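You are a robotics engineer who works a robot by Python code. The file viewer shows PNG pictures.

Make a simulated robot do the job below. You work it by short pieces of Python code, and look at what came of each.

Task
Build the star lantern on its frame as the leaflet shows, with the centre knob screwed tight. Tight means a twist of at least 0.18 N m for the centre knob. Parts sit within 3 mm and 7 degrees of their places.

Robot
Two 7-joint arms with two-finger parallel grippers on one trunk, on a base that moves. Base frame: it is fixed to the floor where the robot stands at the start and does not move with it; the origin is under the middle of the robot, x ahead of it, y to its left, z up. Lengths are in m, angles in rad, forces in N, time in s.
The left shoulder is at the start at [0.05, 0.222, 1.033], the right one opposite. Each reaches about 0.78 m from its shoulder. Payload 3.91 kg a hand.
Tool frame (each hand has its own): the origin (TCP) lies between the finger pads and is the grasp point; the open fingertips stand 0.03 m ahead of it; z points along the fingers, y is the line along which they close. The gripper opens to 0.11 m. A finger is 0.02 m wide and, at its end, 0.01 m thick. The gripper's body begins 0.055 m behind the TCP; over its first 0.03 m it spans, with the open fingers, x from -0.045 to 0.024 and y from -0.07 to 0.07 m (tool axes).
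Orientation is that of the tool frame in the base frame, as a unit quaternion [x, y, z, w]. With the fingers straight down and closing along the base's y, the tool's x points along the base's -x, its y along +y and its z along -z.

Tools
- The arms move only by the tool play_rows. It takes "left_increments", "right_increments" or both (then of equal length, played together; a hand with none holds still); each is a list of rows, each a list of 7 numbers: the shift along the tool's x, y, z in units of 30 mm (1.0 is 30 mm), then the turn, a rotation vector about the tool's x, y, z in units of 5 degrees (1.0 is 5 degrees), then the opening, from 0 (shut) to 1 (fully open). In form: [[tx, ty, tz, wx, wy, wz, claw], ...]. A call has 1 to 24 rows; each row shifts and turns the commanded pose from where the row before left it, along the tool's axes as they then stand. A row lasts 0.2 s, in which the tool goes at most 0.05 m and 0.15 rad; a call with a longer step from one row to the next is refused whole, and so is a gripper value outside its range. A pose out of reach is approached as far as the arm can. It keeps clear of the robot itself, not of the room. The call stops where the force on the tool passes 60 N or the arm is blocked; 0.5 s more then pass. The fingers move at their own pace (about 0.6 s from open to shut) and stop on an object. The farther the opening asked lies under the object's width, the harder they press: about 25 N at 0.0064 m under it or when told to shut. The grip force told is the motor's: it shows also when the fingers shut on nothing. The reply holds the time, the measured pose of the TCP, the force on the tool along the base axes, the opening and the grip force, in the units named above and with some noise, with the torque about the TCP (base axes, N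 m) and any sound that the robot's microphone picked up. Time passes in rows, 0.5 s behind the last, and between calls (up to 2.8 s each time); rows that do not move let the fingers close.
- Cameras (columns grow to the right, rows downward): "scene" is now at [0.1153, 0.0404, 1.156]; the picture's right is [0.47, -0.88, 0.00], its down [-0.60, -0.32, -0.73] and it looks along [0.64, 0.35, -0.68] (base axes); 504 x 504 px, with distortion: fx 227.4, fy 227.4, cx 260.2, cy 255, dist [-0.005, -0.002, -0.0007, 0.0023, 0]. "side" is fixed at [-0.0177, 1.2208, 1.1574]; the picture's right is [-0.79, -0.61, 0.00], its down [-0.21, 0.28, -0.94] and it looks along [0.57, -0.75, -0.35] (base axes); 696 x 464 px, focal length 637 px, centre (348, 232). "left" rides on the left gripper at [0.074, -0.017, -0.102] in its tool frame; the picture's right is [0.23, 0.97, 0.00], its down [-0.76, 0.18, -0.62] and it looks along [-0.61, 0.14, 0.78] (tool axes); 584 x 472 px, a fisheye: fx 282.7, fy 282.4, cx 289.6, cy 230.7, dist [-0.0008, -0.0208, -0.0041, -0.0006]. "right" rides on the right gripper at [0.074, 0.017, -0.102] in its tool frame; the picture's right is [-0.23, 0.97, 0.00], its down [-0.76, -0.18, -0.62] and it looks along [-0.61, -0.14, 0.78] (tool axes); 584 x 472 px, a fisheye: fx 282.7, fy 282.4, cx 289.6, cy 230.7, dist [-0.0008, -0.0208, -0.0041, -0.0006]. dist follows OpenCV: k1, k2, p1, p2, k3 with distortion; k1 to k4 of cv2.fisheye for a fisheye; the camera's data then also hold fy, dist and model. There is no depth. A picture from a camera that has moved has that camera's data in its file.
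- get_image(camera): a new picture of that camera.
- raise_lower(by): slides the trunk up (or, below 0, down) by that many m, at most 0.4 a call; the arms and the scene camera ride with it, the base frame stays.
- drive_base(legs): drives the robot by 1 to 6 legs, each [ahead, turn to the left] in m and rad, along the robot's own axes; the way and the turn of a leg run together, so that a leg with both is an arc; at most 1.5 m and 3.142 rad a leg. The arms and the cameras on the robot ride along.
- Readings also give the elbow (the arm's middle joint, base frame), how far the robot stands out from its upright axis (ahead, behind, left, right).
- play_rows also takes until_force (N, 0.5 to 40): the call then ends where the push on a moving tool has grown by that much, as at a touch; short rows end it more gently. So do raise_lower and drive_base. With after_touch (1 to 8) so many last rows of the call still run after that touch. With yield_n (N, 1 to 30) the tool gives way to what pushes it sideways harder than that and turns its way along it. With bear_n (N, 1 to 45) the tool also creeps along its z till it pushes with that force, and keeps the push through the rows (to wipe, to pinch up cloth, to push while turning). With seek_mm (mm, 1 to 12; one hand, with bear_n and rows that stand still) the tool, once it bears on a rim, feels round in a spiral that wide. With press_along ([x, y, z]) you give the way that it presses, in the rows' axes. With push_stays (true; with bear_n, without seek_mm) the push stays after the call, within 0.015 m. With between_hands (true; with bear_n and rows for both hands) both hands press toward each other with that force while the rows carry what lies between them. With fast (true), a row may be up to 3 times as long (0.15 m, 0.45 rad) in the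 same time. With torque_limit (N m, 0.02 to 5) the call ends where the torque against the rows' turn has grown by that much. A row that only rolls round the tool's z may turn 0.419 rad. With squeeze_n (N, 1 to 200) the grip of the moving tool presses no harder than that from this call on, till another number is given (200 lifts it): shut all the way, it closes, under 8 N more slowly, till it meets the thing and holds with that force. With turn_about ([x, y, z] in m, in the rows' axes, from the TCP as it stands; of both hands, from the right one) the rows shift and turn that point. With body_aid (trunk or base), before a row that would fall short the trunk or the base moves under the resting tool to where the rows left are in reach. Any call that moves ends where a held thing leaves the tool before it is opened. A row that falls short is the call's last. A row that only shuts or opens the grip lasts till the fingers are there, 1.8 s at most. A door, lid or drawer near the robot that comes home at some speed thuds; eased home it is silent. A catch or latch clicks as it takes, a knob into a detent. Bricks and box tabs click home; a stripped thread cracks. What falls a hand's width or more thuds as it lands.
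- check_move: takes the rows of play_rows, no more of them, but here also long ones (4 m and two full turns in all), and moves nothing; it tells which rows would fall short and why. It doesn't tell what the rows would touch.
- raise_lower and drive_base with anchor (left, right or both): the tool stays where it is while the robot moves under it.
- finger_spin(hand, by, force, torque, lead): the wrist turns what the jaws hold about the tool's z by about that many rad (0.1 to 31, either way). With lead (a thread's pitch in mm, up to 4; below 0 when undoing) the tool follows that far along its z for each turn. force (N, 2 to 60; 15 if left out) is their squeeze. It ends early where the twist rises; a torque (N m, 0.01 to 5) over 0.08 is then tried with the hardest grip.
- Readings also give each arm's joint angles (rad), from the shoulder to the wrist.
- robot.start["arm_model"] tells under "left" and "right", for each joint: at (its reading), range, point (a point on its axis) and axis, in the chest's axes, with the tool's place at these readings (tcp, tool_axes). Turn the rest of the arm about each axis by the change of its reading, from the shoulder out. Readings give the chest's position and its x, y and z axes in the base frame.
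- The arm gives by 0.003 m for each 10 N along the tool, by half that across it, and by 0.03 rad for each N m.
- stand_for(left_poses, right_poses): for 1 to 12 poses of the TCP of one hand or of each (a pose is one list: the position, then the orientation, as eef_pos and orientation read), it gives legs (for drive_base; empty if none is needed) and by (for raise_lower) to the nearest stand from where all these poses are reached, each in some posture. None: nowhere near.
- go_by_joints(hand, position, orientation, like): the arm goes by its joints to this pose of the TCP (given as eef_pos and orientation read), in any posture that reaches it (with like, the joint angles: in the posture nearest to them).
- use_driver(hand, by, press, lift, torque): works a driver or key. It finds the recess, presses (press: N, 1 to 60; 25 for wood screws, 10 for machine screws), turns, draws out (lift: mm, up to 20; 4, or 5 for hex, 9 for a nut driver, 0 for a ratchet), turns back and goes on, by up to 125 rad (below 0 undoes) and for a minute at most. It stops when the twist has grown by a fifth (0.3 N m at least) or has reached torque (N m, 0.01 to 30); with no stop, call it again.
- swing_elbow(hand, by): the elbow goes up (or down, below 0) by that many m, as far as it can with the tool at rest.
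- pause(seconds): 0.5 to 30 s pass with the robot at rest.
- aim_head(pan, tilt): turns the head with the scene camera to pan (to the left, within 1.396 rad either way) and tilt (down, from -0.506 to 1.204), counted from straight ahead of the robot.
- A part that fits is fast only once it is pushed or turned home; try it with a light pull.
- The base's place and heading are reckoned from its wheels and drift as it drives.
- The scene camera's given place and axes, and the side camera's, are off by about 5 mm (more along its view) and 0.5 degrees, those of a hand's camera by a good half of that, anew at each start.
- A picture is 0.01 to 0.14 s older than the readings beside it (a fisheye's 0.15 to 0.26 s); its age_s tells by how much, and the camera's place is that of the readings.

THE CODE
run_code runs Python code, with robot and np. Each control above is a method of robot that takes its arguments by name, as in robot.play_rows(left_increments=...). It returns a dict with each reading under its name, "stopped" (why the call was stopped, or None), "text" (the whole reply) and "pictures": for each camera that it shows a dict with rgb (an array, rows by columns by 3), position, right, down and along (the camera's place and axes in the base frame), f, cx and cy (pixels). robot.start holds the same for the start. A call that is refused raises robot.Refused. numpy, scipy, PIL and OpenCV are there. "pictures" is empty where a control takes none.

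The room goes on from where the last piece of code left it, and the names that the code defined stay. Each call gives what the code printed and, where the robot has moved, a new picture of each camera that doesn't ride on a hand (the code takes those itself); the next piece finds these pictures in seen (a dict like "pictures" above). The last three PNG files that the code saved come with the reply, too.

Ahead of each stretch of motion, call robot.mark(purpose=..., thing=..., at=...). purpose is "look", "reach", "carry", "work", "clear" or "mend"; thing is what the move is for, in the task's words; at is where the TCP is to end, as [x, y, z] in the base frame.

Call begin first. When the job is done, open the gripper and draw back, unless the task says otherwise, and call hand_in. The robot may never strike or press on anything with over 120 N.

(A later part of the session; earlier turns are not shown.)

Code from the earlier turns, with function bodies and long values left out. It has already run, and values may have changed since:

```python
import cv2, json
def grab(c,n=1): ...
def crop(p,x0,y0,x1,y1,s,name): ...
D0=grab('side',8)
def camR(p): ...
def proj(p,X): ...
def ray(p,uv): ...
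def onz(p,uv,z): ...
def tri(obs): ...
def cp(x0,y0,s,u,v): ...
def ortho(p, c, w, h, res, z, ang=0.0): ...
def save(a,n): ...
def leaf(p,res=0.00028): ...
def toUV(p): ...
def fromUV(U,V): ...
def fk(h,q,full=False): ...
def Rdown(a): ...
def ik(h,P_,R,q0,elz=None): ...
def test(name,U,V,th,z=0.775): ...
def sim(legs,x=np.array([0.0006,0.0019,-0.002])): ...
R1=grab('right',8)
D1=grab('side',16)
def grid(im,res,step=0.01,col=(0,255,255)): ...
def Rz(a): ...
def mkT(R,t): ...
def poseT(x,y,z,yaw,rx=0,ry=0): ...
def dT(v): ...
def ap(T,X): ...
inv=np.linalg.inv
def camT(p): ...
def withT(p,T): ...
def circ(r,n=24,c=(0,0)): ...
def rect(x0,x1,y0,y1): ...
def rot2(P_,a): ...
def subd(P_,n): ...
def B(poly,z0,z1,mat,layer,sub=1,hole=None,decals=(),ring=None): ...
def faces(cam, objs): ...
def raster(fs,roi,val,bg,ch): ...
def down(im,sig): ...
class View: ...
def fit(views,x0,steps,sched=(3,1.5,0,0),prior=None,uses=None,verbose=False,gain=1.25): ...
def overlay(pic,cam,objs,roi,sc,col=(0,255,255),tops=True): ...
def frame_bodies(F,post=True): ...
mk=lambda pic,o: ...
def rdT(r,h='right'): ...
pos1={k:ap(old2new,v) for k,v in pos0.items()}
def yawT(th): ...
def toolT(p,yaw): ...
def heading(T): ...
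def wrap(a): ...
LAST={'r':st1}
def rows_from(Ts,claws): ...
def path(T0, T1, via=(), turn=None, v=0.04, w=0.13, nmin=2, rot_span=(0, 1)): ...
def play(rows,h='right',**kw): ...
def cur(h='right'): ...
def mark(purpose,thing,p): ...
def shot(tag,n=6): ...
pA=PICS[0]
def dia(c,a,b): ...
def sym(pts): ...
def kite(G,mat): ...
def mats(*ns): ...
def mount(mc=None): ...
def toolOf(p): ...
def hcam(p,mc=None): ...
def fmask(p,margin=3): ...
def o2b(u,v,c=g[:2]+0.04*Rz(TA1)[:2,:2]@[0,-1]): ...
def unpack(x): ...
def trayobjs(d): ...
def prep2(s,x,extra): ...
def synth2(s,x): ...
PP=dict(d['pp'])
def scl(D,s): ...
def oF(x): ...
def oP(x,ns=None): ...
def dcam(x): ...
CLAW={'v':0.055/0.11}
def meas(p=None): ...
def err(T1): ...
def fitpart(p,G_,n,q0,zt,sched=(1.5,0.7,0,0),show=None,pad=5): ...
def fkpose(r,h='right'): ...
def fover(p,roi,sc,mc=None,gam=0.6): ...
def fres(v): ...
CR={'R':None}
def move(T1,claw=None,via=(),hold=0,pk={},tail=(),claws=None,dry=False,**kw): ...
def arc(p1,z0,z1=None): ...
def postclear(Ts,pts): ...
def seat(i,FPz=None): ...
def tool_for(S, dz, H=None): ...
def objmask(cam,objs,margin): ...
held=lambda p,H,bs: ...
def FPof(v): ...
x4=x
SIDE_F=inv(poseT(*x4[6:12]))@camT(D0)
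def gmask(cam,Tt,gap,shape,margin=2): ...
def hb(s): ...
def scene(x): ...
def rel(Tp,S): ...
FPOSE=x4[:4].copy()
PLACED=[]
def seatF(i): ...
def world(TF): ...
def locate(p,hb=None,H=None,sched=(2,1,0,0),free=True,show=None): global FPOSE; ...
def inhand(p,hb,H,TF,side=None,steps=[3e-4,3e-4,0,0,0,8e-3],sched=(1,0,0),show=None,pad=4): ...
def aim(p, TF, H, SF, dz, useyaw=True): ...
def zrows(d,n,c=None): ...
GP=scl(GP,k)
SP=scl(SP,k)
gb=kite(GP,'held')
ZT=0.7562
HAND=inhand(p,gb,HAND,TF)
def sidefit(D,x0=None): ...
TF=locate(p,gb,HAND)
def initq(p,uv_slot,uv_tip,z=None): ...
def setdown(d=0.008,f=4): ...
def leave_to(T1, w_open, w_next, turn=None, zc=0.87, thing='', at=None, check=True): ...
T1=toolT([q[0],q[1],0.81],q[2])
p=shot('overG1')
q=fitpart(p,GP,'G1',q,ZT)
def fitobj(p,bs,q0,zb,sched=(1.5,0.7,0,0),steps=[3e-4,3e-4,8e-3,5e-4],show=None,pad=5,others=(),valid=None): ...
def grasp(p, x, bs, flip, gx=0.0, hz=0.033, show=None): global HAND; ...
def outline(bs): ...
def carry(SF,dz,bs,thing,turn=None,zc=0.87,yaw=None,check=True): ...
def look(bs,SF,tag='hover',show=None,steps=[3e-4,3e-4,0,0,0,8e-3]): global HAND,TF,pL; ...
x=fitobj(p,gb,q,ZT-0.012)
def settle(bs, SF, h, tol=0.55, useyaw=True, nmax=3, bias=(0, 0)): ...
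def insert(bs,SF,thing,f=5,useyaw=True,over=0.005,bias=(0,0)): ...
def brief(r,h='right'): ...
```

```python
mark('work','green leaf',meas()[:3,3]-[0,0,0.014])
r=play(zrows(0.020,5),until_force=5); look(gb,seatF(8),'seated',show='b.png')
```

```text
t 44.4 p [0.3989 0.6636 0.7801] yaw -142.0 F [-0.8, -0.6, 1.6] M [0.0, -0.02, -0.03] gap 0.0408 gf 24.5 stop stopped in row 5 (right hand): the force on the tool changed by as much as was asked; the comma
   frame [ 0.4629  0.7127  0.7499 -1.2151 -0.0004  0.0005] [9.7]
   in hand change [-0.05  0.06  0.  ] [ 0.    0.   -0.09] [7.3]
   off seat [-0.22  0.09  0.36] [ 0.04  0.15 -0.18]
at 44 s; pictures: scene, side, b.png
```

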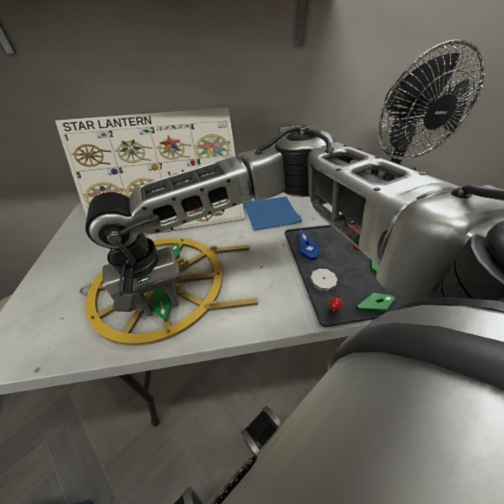

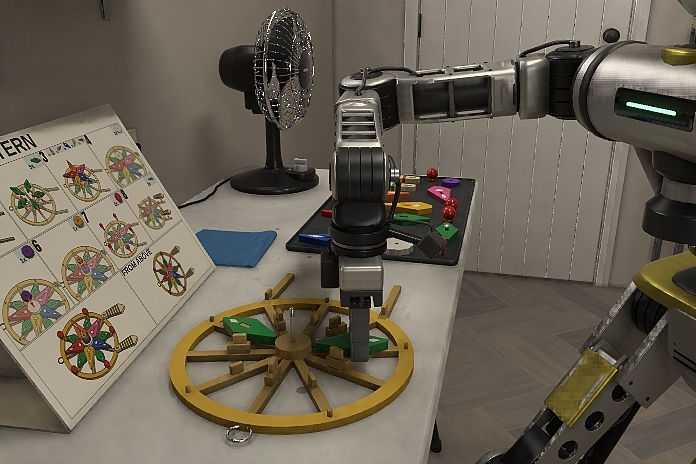

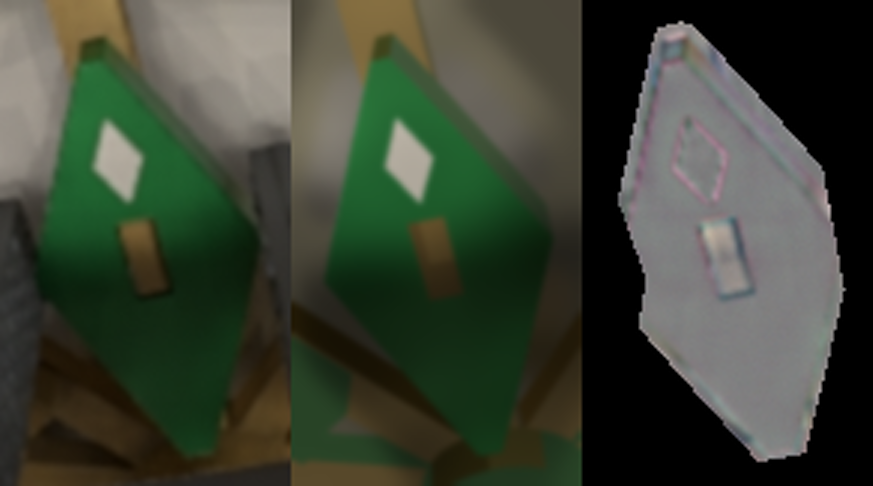

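```python
PLACED.append((seatF(8),kite(GP,'g8'),0.5))
q=PP['G5']; T1=toolT([q[0],q[1],0.815],q[2]); print(q)
if leave_to(T1,0.047,0.055,thing='green leaf',at=[q[0],q[1],0.777],zc=0.88):
    p=shot('overG5'); x=fitobj(p,gb,q,ZT-0.012,sched=(5,3,1.5,0.7,0,0),show='b.png'); crop(p,0,0,584,300,2.2,'a.png')
```

```text
[0.7987 0.1651 1.953 ]
t 45.0 p [0.3989 0.6636 0.7801] yaw -142.0 F [1.0, 0.0, -0.2] M [0.0, -0.02, -0.05] gap 0.0466 gf 0.1 stop 
   rows 21 post clearance 67.2
t 49.4 p [0.801  0.1677 0.8095] yaw 112.0 F [-0.4, -0.4, -0.7] M [0.0, 0.0, 0.02] gap 0.0548 gf 0.1 stop 
   q [1.435, 1.695, -1.573, 1.131, -1.494, 1.457, -1.583]
   part [0.7937 0.1641 1.9393 0.7434] [5.8]
at 49 s; pictures: scene, side, b.png, a.png
```

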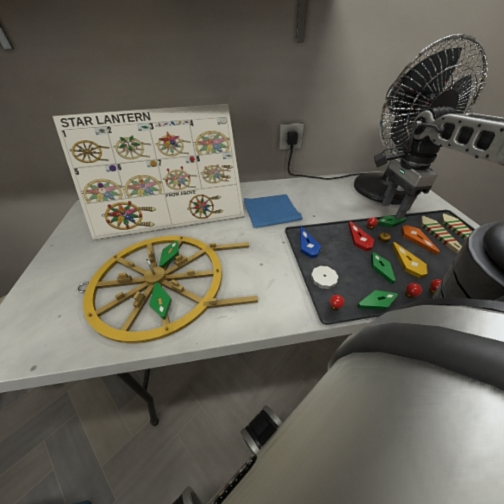

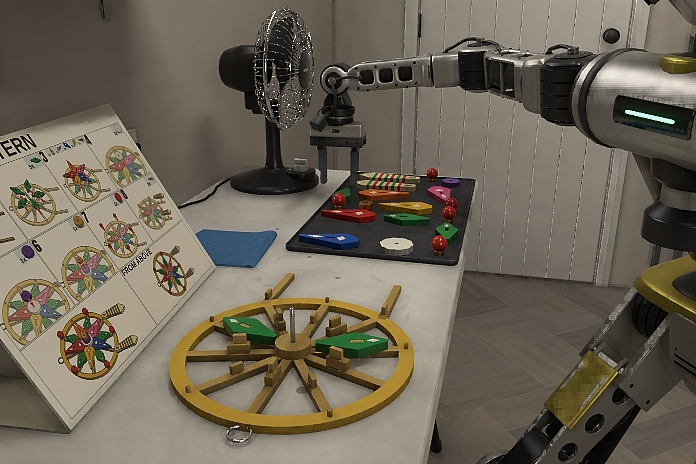

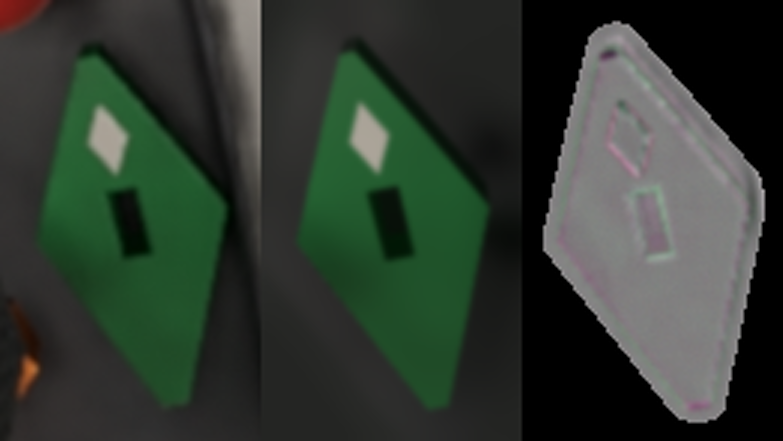

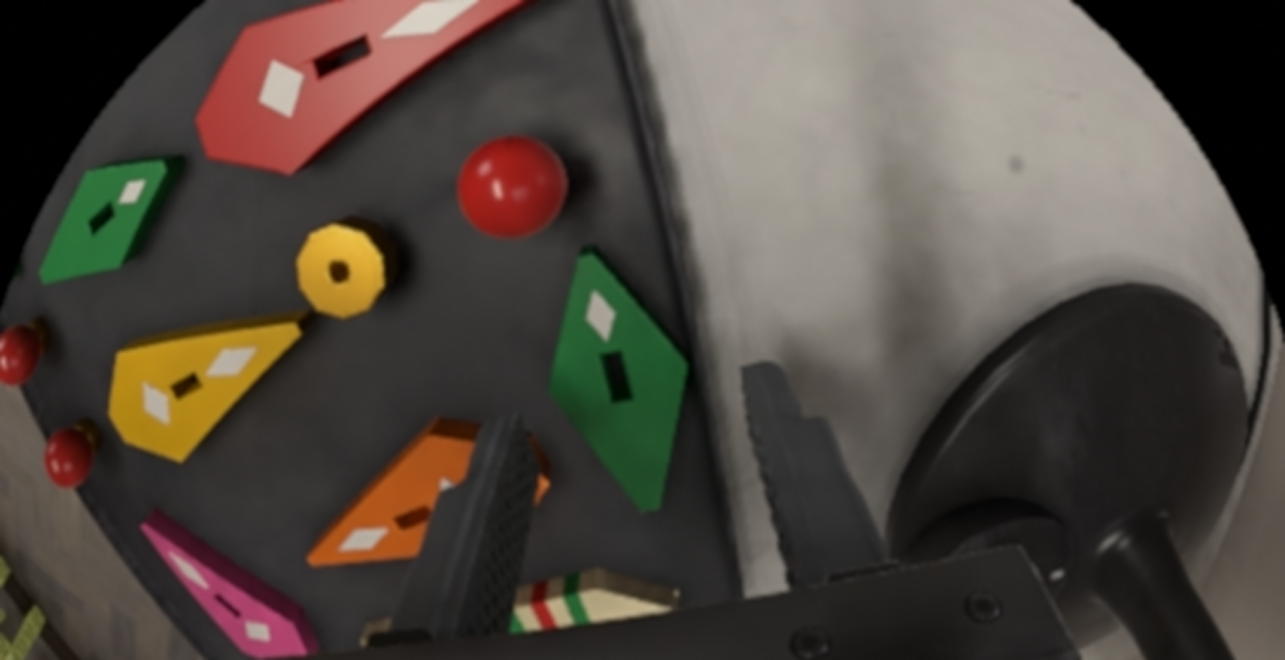

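```python
def foot(p,T1,gap,z,name,w=0.16,res=0.0002):
    c=T1[:3,3]; a=heading(T1); im=ortho(hcam(p),c,w,w,res,z,a); n=im.shape[0]
    for s in (-1,1):
        P_=np.array([[x,s*(gap/2+y)] for x,y in [(-0.01,0),(0.01,0),(0.01,0.01),(-0.01,0.01)]])
        cv2.polylines(im,[np.round(np.c_[P_[:,1]/res+n/2,-P_[:,0]/res+n/2]).astype(np.int32)],True,(0,255,255),1)
    im=(255*(im/255.)**0.7).astype(np.uint8)
    if name: save(im,name)
    return im
T1=toolT([x[0],x[1],0.777],x[2])
save(np.hstack([foot(p,T1,0.055,x[3]+0.012,None),foot(p,T1,0.055,x[3],None)]),'a.png')
im=crop(D1,280,190,380,270,12,None); save((255*(im/255.)**0.6).astype(np.uint8),'b.png')
```

```text
at 49 s; pictures: a.png, b.png
```

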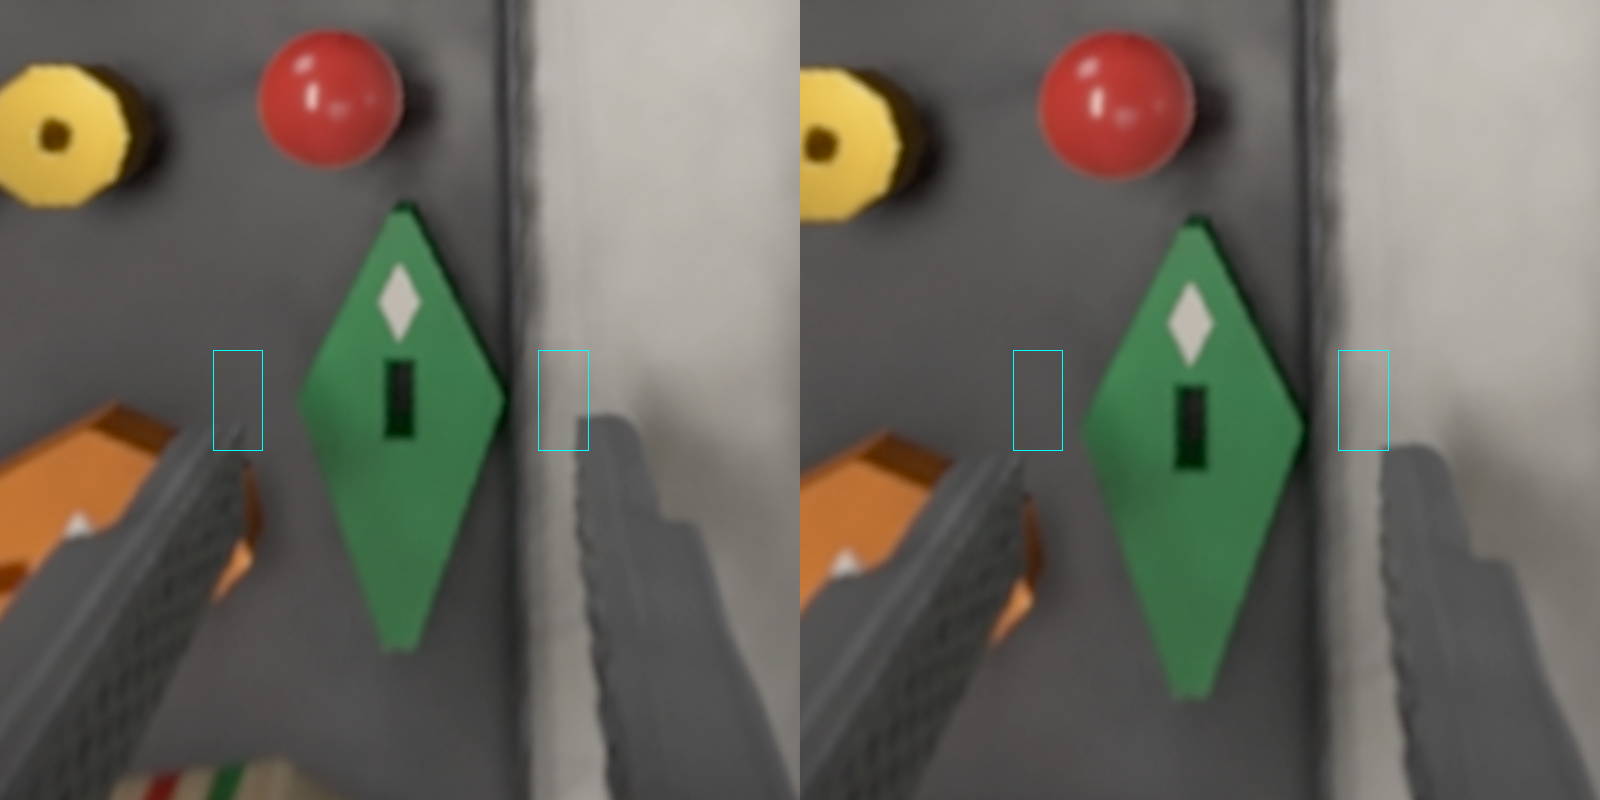

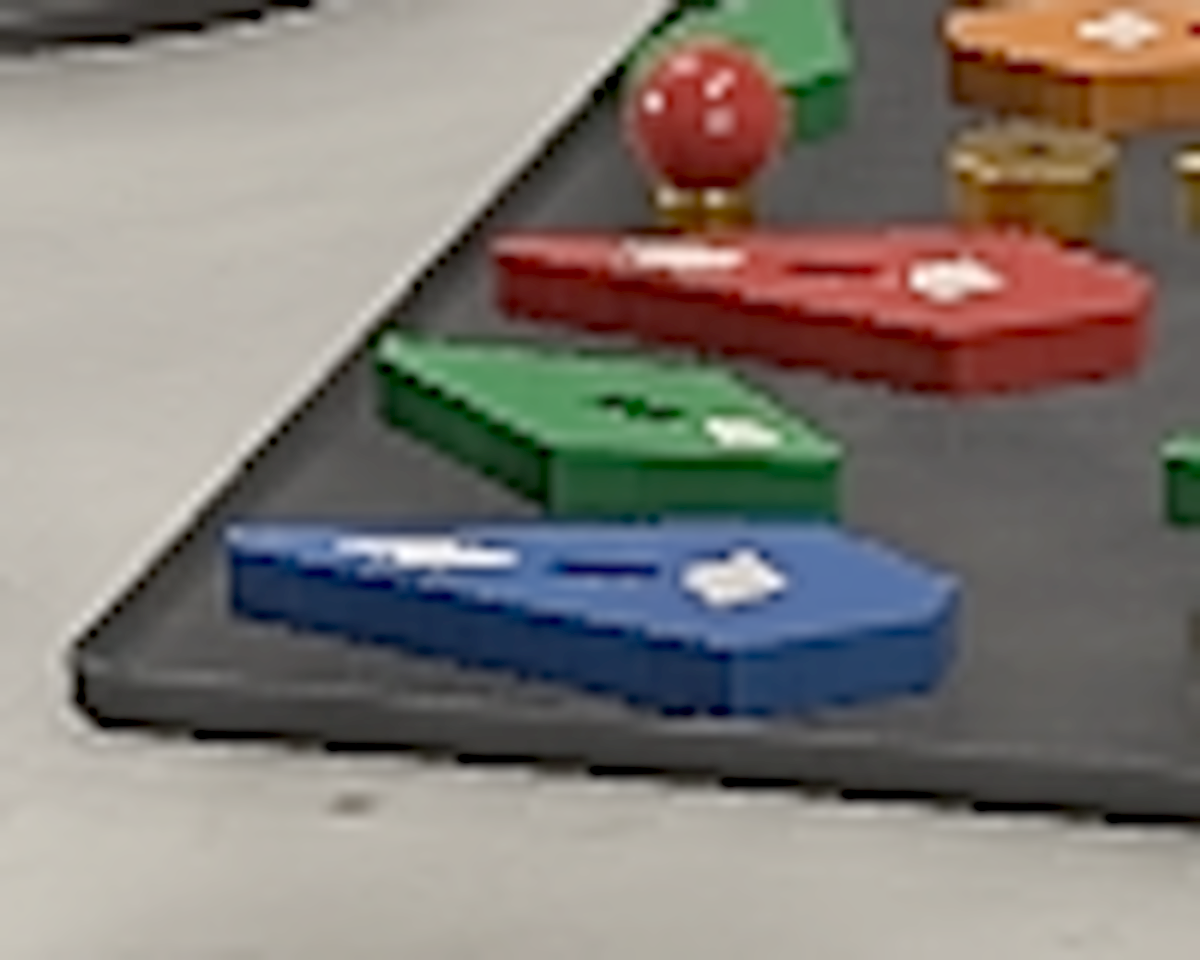

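```python
Tp=poseT(x[0],x[1],x[3],x[2]); T1=toolT(ap(Tp,[0.002,0,0.0368]),x[2])
move(T1,claw=0.051/0.11,via=[T1[:3,3]+[0,0,0.015]],pk=dict(v=0.012),hold=1)
p=shot('atG5'); x=fitobj(p,gb,x,x[3],pad=4); print((inv(toolOf(p))@poseT(x[0],x[1],x[3],x[2]))[:3,3]); im=crop(p,180,90,400,290,4,None); save((255*(im/255.)**0.7).astype(np.uint8),'a.png')
```

```text
t 51.1 p [0.7937 0.1662 0.7822] yaw 111.6 F [0.0, 1.1, -0.7] M [0.01, 0.0, 0.01] gap 0.0508 gf 0.0 stop 
   part [0.7943 0.1639 1.9362 0.7456] [5.8]
[-0.0005  0.0005  0.0365]
at 51 s; pictures: scene, side, a.png
```

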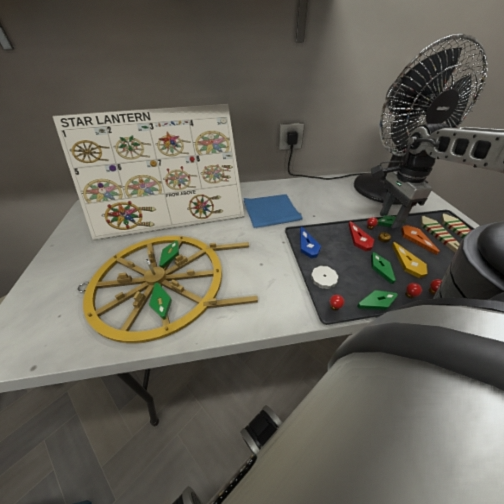

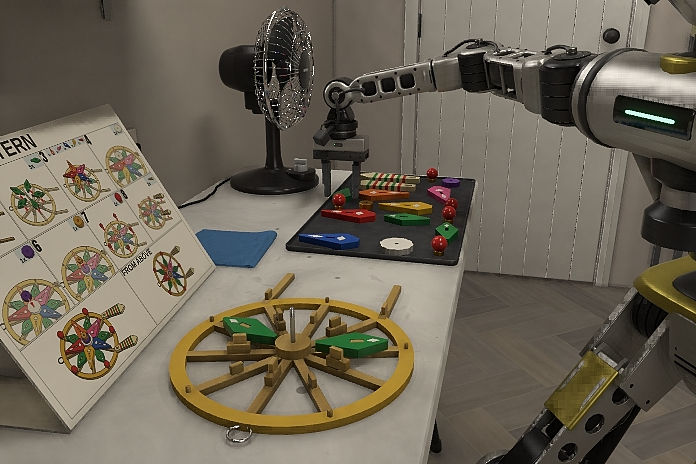

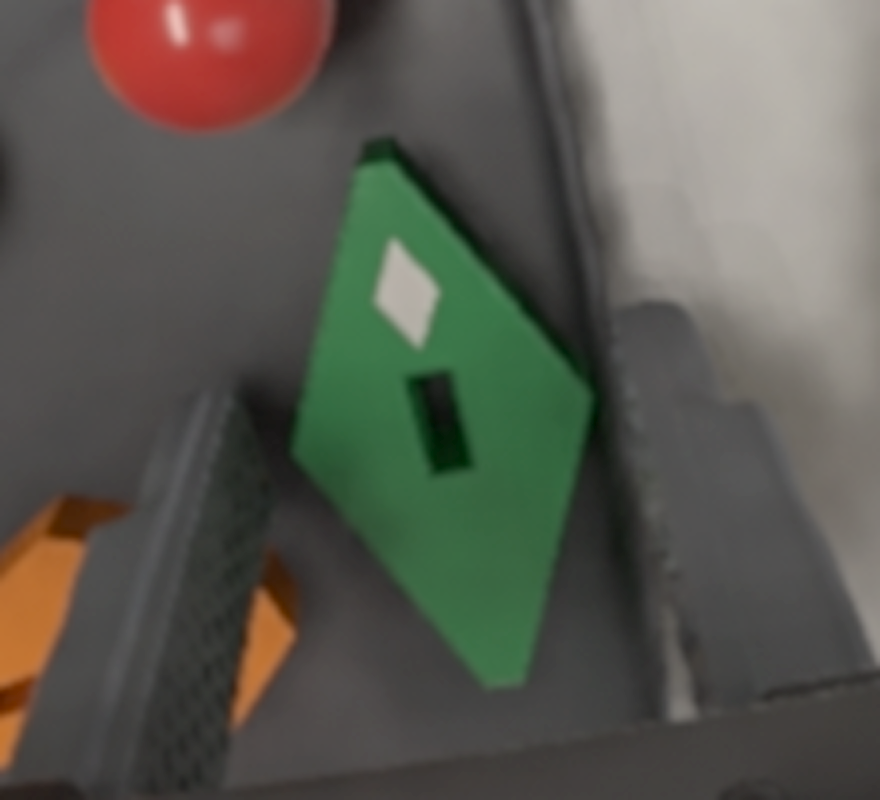

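```python
def shut(x,bs,show=None):
    global HAND
    CLAW['v']=0.0; play([[0,0,0,0,0,0,0]]); pg=shot('grip')
    xg=fitobj(pg,bs,x,x[3],sched=(1.5,0.7,0,0,0),show=show,pad=4,valid=fmask(pg,2))
    HAND=inv(toolOf(pg))@poseT(xg[0],xg[1],xg[3],xg[2]); print('   in hand',(HAND[:3,3]*1000).round(2),np.rad2deg(wrap(heading(toolOf(pg))-xg[2])).round(2))
shut(x,gb)
if abs(LAST['r']['right_finger_gap']-0.0408)<0.0012 and carry(seatF(6),0.021,gb,'green leaf',zc=0.89):
    look(gb,seatF(6),show='b.png'); crop(pL,0,0,584,300,2.2,'a.png')
```

```text
t 51.7 p [0.7937 0.1661 0.7822] yaw 111.6 F [0.6, 0.3, 0.5] M [0.02, -0.01, 0.04] gap 0.0404 gf 25.0 stop 
   part [0.7939 0.1635 1.9415 0.7458] [5.8]
   in hand [-0.76  0.07 36.33] 0.35
   rows 23 post clearance 11.3
t 56.8 p [0.3947 0.7584 0.8085] yaw 146.8 F [-0.3, 0.9, -0.4] M [0.02, -0.04, -0.01] gap 0.04 gf 24.6 stop 
   q [1.466, 0.188, -1.508, 1.253, -1.681, 1.576, -0.562]
   frame [ 0.4631  0.7109  0.7503 -1.2154  0.     -0.0025] [9.5]
   in hand change [ 0.15 -0.01  0.  ] [ 0.    0.   -2.08] [19.5]
   off seat [ 2.86 -1.27 23.91] [-0.22 -0.13 -1.97]
at 57 s; pictures: scene, side, b.png, a.png
```

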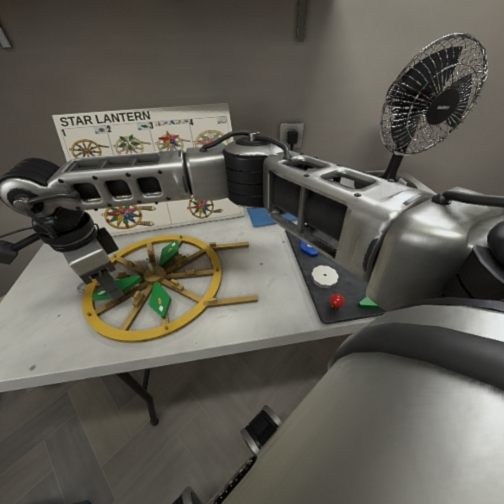

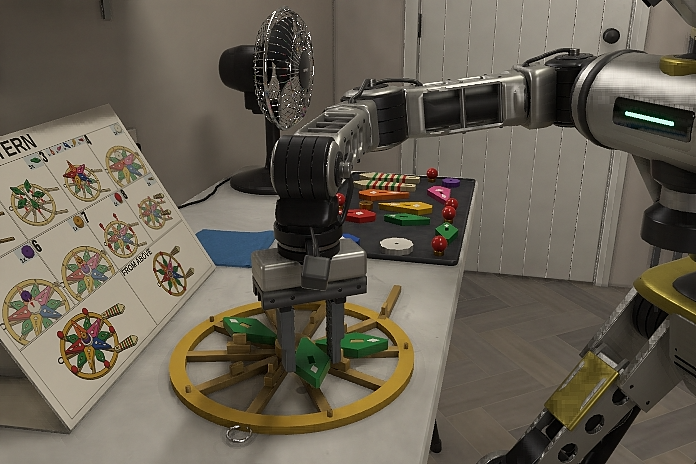

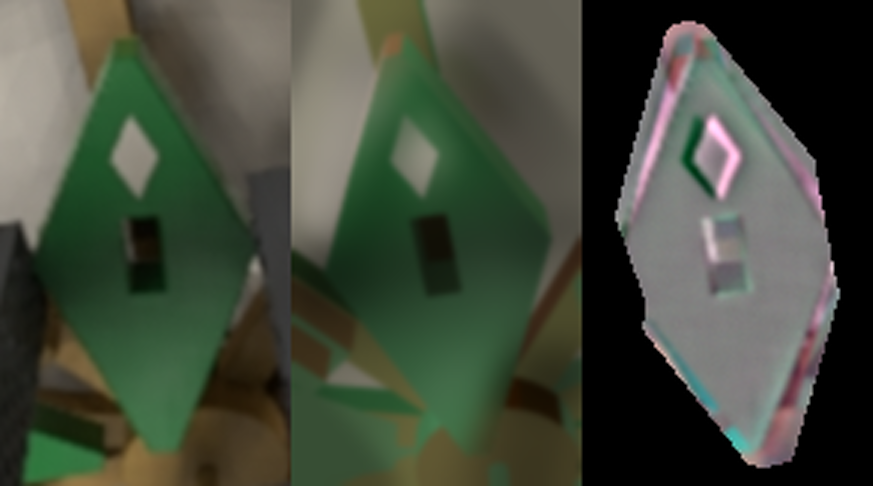

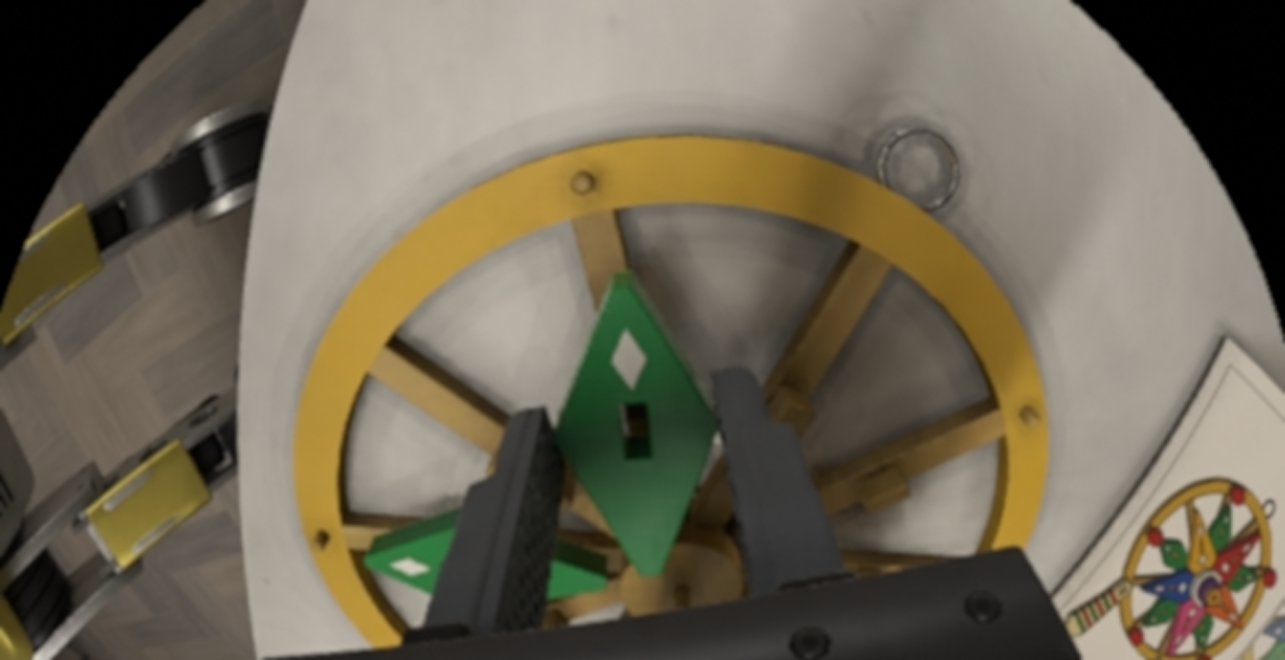

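```python
H0=HAND.copy()
H1=inhand(pL,gb,HAND@dT(np.array([0,0,0,0,0,-0.1])),TF,sched=(2,1,0,0))
Dn=grab('side',8); SIDE_B=None
def sidecal(D,TF,Tt,gap,hb=None,H=None):
    # side camera's pose relative to the frame as it lies now
    global SIDE_F
    T0=camT(D)@inv(SIDE_F); x0=np.r_[T0[:3,3],heading(T0),x4[10:12]]
    val=gmask(withT(D,TF@SIDE_F),Tt,gap,(464,696),5)
    v=View(D,lambda x:(D,world(poseT(*x))+([] if hb is None else [(poseT(*x)@inv(TF)@Tt@H,hb,10)])),0.45,valid=val)
    x=fit([v],x0,[4e-4,4e-4,4e-4,3e-3,0,0],sched=(2,1,0,0),gain=1.1); SIDE_F=inv(poseT(*x))@camT(D); print('   side: frame at',x[:4],fit.rms)
sidecal(Dn,TF,toolOf(pL),0.04,gb,H1)
H2=inhand(pL,gb,H1,TF,side=Dn,steps=[3e-4,3e-4,5e-4,0.02,0.015,8e-3],sched=(1,0,0,0),show='b.png'); print(rel(toolOf(pL)@H2,TF@seatF(6)))
```

```text
in hand change [0.04 0.08 0.  ] [0.   0.   0.21] [10.0]
   side: frame at [ 0.4476  0.7225  0.7523 -1.1907] [20.0]
   in hand change [-1.15  0.01 -2.1 ] [-0.76  0.1  -0.01] [9.7, 17.8]
(array([ 1.79, -1.03, 21.81]), array([-0.97,  0.01, -7.5 ]))
at 57 s; pictures: b.png
```

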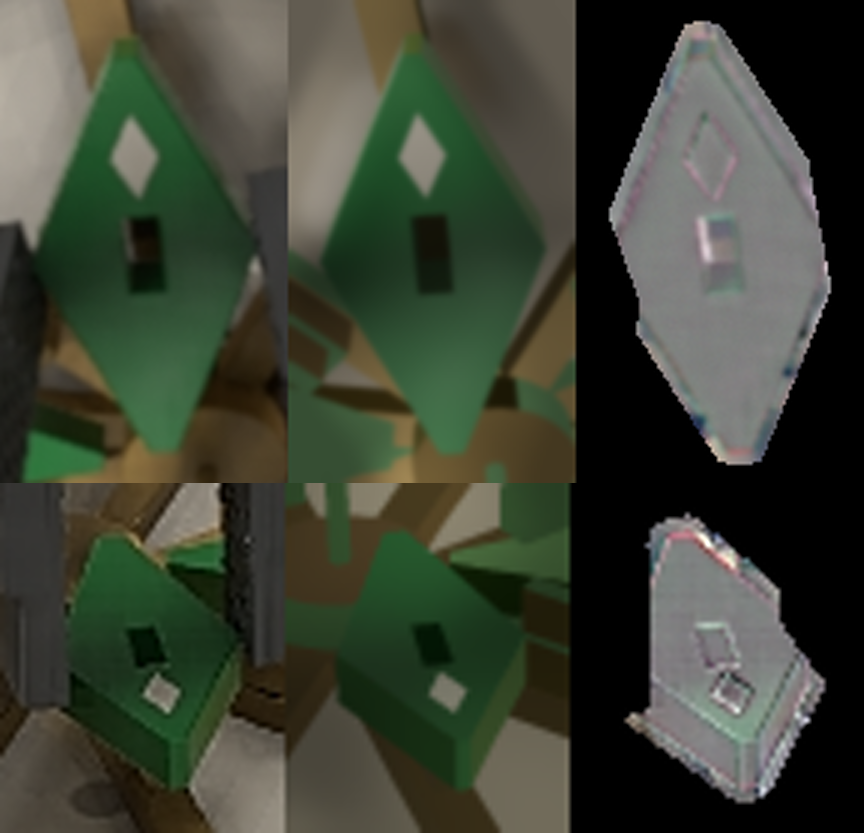

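```python
H3=inhand(pL,gb,H1,TF,steps=[3e-4,3e-4,5e-4,0,0,8e-3],sched=(0,0,0,0)); print(H3[:3,3],rel(toolOf(pL)@H3,TF@seatF(6)))
H4=inhand(pL,gb,H1,TF,steps=[3e-4,3e-4,5e-4,0.02,0.015,8e-3],sched=(0,0,0,0)); print(H4[:3,3],rel(toolOf(pL)@H4,TF@seatF(6)))
dc=withT(Dn,TF@SIDE_F); im=overlay(Dn,dc,[(toolOf(pL)@H1,gb,0)],(270,325,355,400),12,tops=False)
for X in [[x_,s*(0.02+y_),0.03] for s in(-1,1) for x_ in(-0.01,0.01) for y_ in (0,0.01)]:
    uv=(proj(dc,ap(toolOf(pL),X))-[270,325]+0.5)*12-0.5; cv2.circle(im,tuple(np.round(uv).astype(int)),3,(255,0,0),-1)
save(im,'a.png')
```

```text
in hand change [-0.24  0.01 -0.27] [0.   0.   0.11] [9.9]
[-0.0008 -0.      0.0366] (array([ 2.68, -1.15, 23.64]), array([-0.21, -0.14, -7.37]))
   in hand change [ 0.35 -0.09  0.24] [-0.63 -1.31 -0.13] [9.6]
[-0.0002  0.0001  0.0361] (array([ 3.25, -1.32, 24.15]), array([-0.93, -1.41, -7.61]))
at 57 s; pictures: a.png
```

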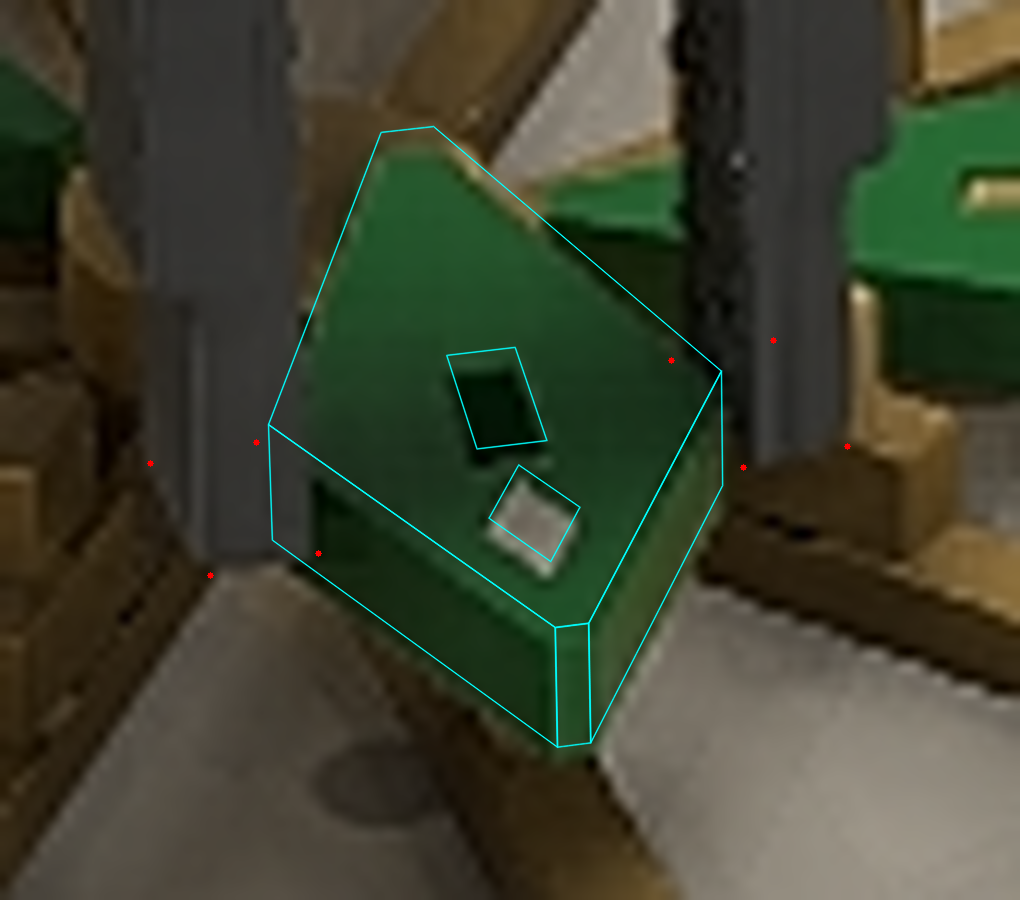

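```python
HAND=H3
move(aim(pL,TF,HAND,seatF(6),0.0155),pk=dict(v=0.004,w=0.06),hold=1); e,a=look(gb,seatF(6),'low',show='b.png')
```

```text
t 57.9 p [0.3968 0.7535 0.7999] yaw 154.1 F [-0.6, 0.0, 0.3] M [0.0, -0.01, 0.04] gap 0.04 gf 24.8 stop 
   frame [ 0.4636  0.7119  0.7486 -1.2069 -0.0001 -0.0013] [8.7]
   in hand change [0.11 0.06 0.  ] [ 0.    0.   -0.16] [9.4]
   off seat [ 0.49  1.33 15.7 ] [-0.23 -0.2  -0.68]
at 58 s; pictures: scene, side, b.png
```

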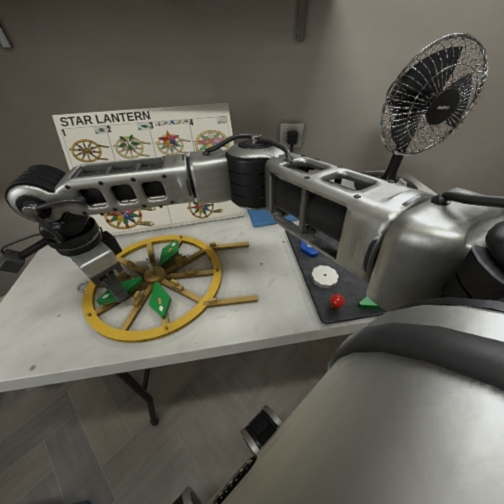

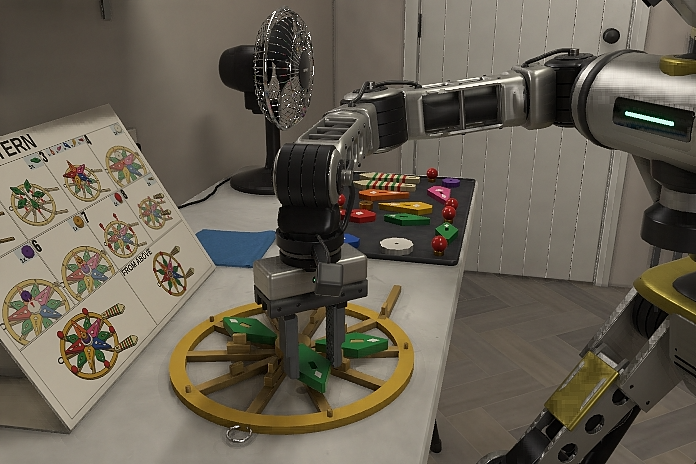

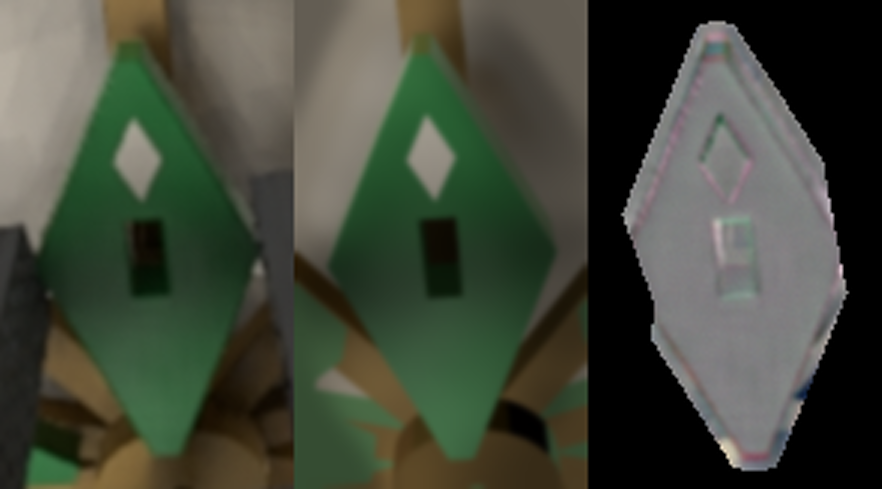

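```python
def insert(bs,SF,thing,top,f=5,useyaw=True,over=0.007,bias=(0,0),gain=1.0,show='b.png'):
    # sideways correction first (ending 'top' over the seat), then straight down, in one guarded call
    SB=SF@mkT(np.eye(3),[bias[0],bias[1],0]); h=(inv(TF@SB)@toolOf(pL)@HAND)[2,3]; h1=min(max(top,h-0.004),h-0.0005)
    T1=aim(pL,TF,HAND,SB,h1,useyaw); M=meas(); T1[:2,3]=M[:2,3]+gain*(T1[:2,3]-M[:2,3]); mark('work',thing,T1[:3,3]-[0,0,h1])
    n=int(np.ceil((h1+over)/0.004)); r=move(T1,pk=dict(v=0.004,nmin=1),tail=zrows(h1+over,n),until_force=f); CR['R']=T1[:3,:3].copy()
    return look(bs,SF,'seated',show=show)
insert(gb,seatF(6),'green leaf',0.014)
```

```text
t 59.5 p [0.3969 0.7543 0.7984] yaw 154.7 F [0.0, 0.2, 1.2] M [-0.01, -0.02, 0.01] gap 0.04 gf 25.3 stop stopped in row 6 (right hand): the force on the tool changed by as much as was asked; the comma
   frame [ 0.4646  0.7077  0.7487 -1.219   0.0002 -0.0054] [17.7]
   in hand change [-0.    0.01  0.  ] [ 0.    0.   -0.04] [10.5]
   off seat [ 1.73  1.11 14.54] [-0.43 -0.29  0.54]
at 60 s; pictures: scene, side, b.png
```

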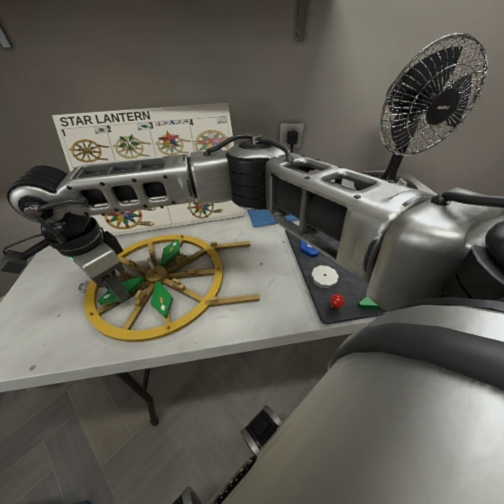

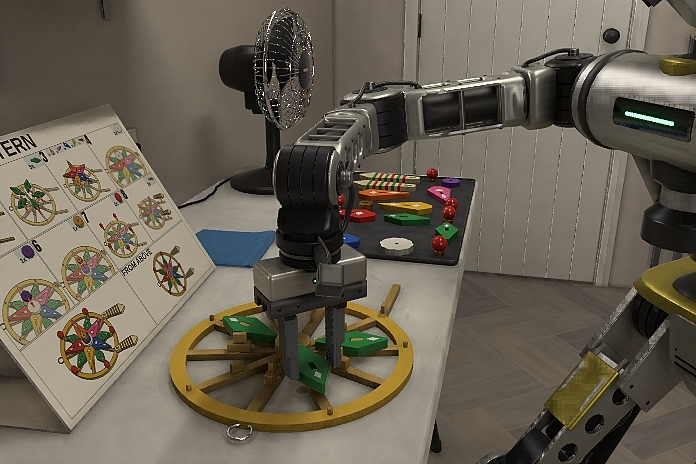

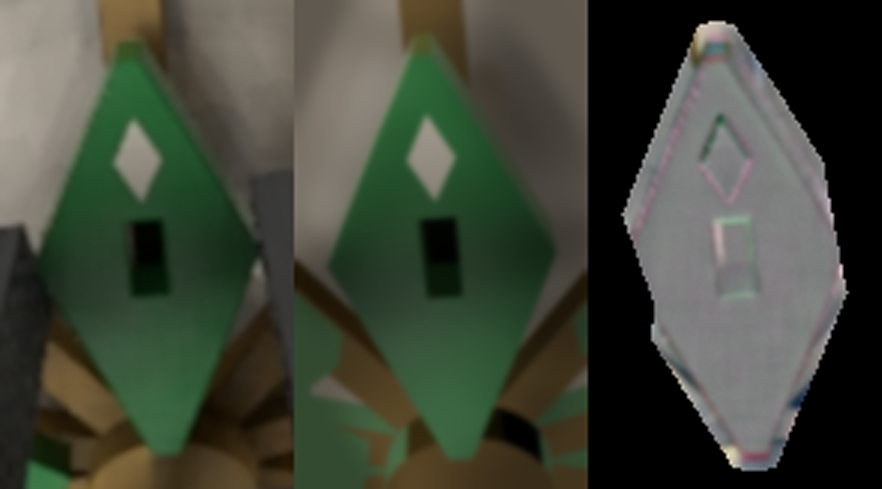

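```python
def locate(p,hb=None,H=None,sched=(3,2,1),show=None):
    global FPOSE
    cam=hcam(p); val=fmask(p)
    if hb is not None: val=val&~objmask(cam,[(toolOf(p)@H,hb,10)],5)
    v=View(p,lambda x:(cam,world(poseT(*x))),1.0,valid=val); pr=(np.r_[FPOSE,0,0],[1,1,1,1,2e-3,2e-3])
    x=fit([v],np.r_[FPOSE,0,0],[3e-4,3e-4,4e-4,3e-3,0,0],sched=sched,gain=1.15)
    for i in range(6):
        x2=fit([v],x,[3e-4,3e-4,4e-4,3e-3,3e-3,3e-3],sched=(0,),gain=1.15,prior=pr); d=np.abs(x2-x)[:3].max(); x=x2
        if d<1e-4: break
    if show:
        im=v.show(x,2); w=im.shape[1]//3; save(np.vstack([im[:,:w],im[:,2*w:]]),show)
    FPOSE=x[:4].copy(); print('   frame',x,fit.rms,i); return poseT(*x)
TF=locate(pL,gb,HAND,show='a.png'); HAND=inhand(pL,gb,HAND,TF); print(rel(toolOf(pL)@HAND,TF@seatF(6)))
```

```text
frame [ 0.4646  0.7071  0.7496 -1.212   0.0004 -0.002 ] [8.7] 2
   in hand change [ 0.01 -0.01  0.  ] [0.   0.   0.03] [10.1]
(array([ 2.09, -0.01, 13.41]), array([-0.3 , -0.13,  0.18]))
at 60 s; pictures: a.png
```

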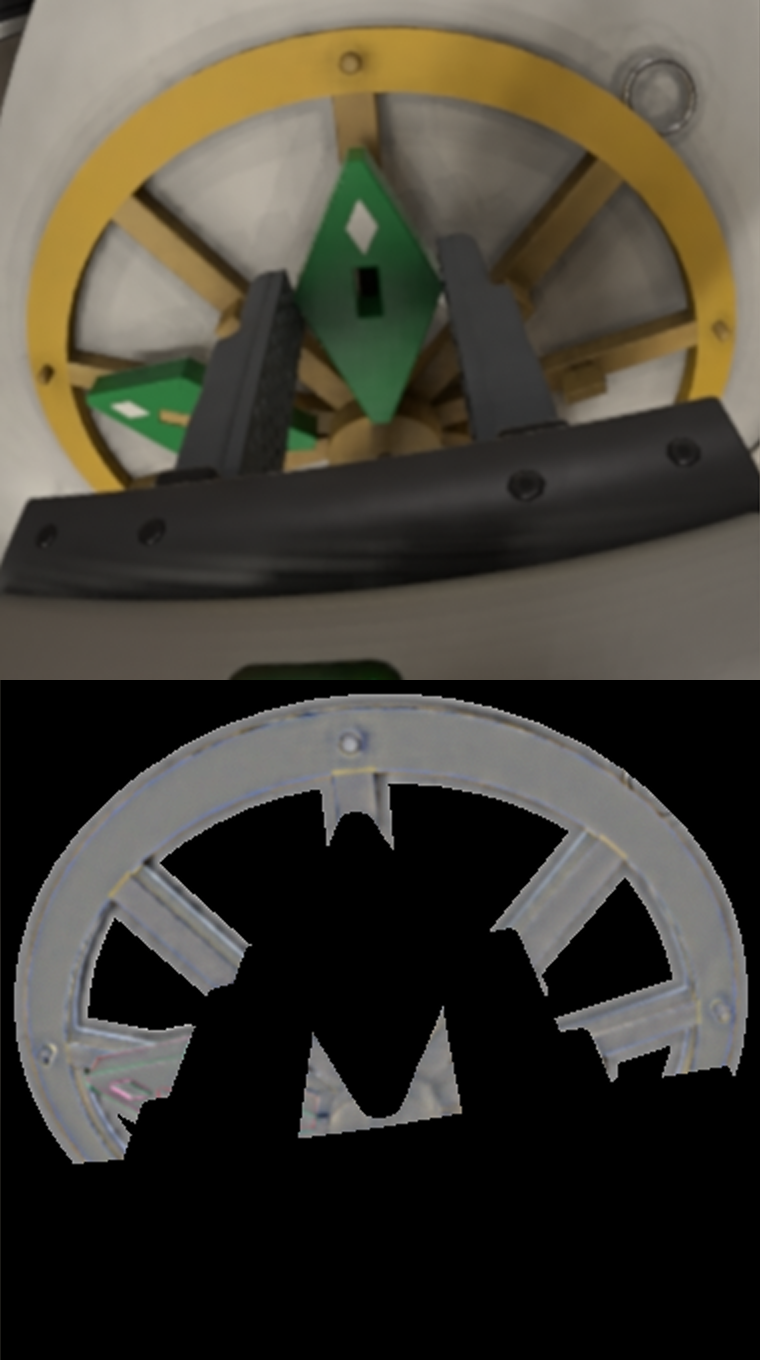

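```python
SX=x4[6:12].copy()
def sidecal(D,TF,Tt,gap,hb=None,H=None):
    global SIDE_F,SX
    val=gmask(withT(D,TF@SIDE_F),Tt,gap,(464,696),5)
    v=View(D,lambda x:(D,world(poseT(*x))+([] if hb is None else [(poseT(*x)@inv(TF)@Tt@H,hb,10)])),0.45,valid=val)
    SX=fit([v],SX,[4e-4,4e-4,0,3e-3,0,0],sched=(3,2,1,0,0,0),gain=1.15); SIDE_F=inv(poseT(*SX))@camT(D); print('   side: frame at',SX[:4],fit.rms)
SIDE_F=inv(poseT(*SX))@camT(D0)
sidecal(Dn,TF,toolOf(pL),0.04); Dn=grab('side',8); sidecal(Dn,TF,toolOf(pL),0.04,gb,HAND)
H2=inhand(pL,gb,HAND,TF,side=Dn,steps=[3e-4,3e-4,5e-4,0,0,8e-3],sched=(1,0,0,0),show='b.png'); print(H2[:3,3],rel(toolOf(pL)@H2,TF@seatF(6)))
H3=inhand(pL,gb,HAND,TF,steps=[3e-4,3e-4,5e-4,0,0,8e-3],sched=(0,0,0,0)); print(H3[:3,3],rel(toolOf(pL)@H3,TF@seatF(6)))
```

```text
side: frame at [ 0.4465  0.7239  0.7535 -1.1902] [21.1]
   side: frame at [ 0.4487  0.7216  0.7535 -1.1874] [21.2]
   in hand change [-0.96  0.11 -1.92] [0.   0.   0.09] [9.4, 16.4]
[-0.0016 -0.0003  0.0385] (array([ 1.13,  0.09, 11.49]), array([-0.3 , -0.13,  0.27]))
   in hand change [-0.33  0.01 -0.47] [0.   0.   0.14] [9.8]
[-0.001  -0.0001  0.0371] (array([ 1.76, -0.  , 12.93]), array([-0.3 , -0.13,  0.32]))
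at 60 s; pictures: b.png
```

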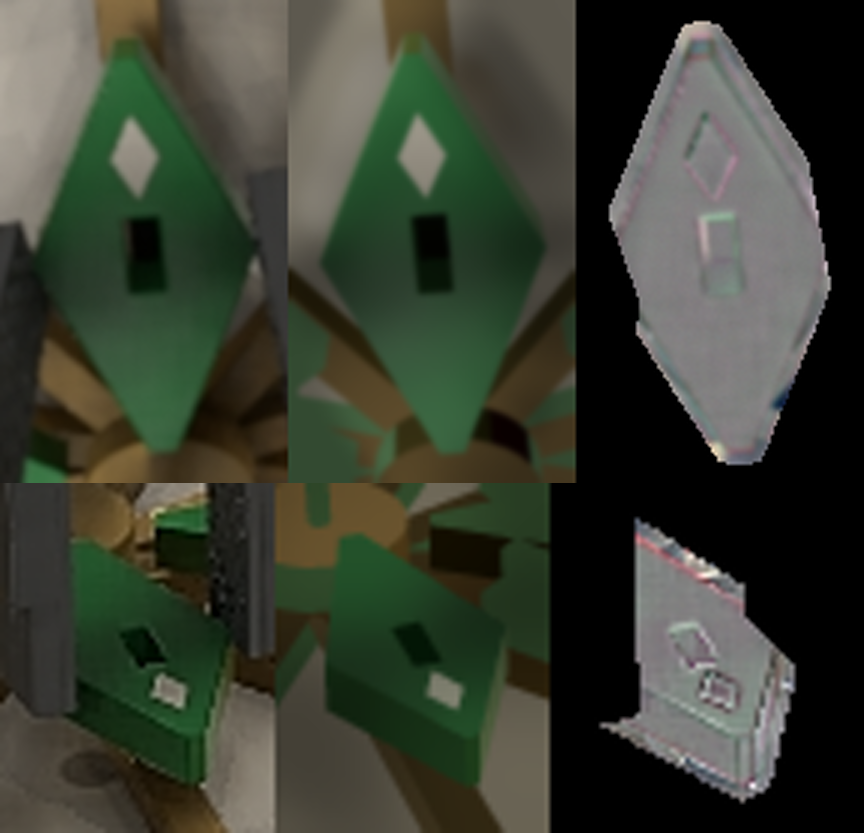

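```python
HAND=H2
def slide_in(bs,SF,d,depth,f=5,n=3,dz=0.0005):
    v=CR['R'].T@((TF@SF)[:3,:3]@np.array([d[0],d[1],0]))/n
    rows=[[float(v[0]/0.03),float(v[1]/0.03),dz/0.03,0,0,0,CLAW['v']]]*n+zrows(depth,int(np.ceil(depth/0.004)))
    play(rows,until_force=f); return look(bs,SF,'seated',show='b.png')
slide_in(gb,seatF(6),(-0.0021,0),0.017)
```

```text
t 61.7 p [0.3992 0.7526 0.7886] yaw 154.7 F [0.7, -0.3, 0.4] M [-0.01, 0.0, 0.0] gap 0.04 gf 24.9 stop stopped in row 8 (right hand): the force on the tool changed by as much as was asked; the comma
   frame [ 0.4667  0.7068  0.7495 -1.2092  0.0002  0.0001] [8.9] 0
   in hand change [-0.13  0.17  0.  ] [ 0.   0.  -0.5] [8.9]
   off seat [ 0.82 -0.15  0.59] [-0.25 -0.01 -0.26]
at 62 s; pictures: scene, side, b.png
```

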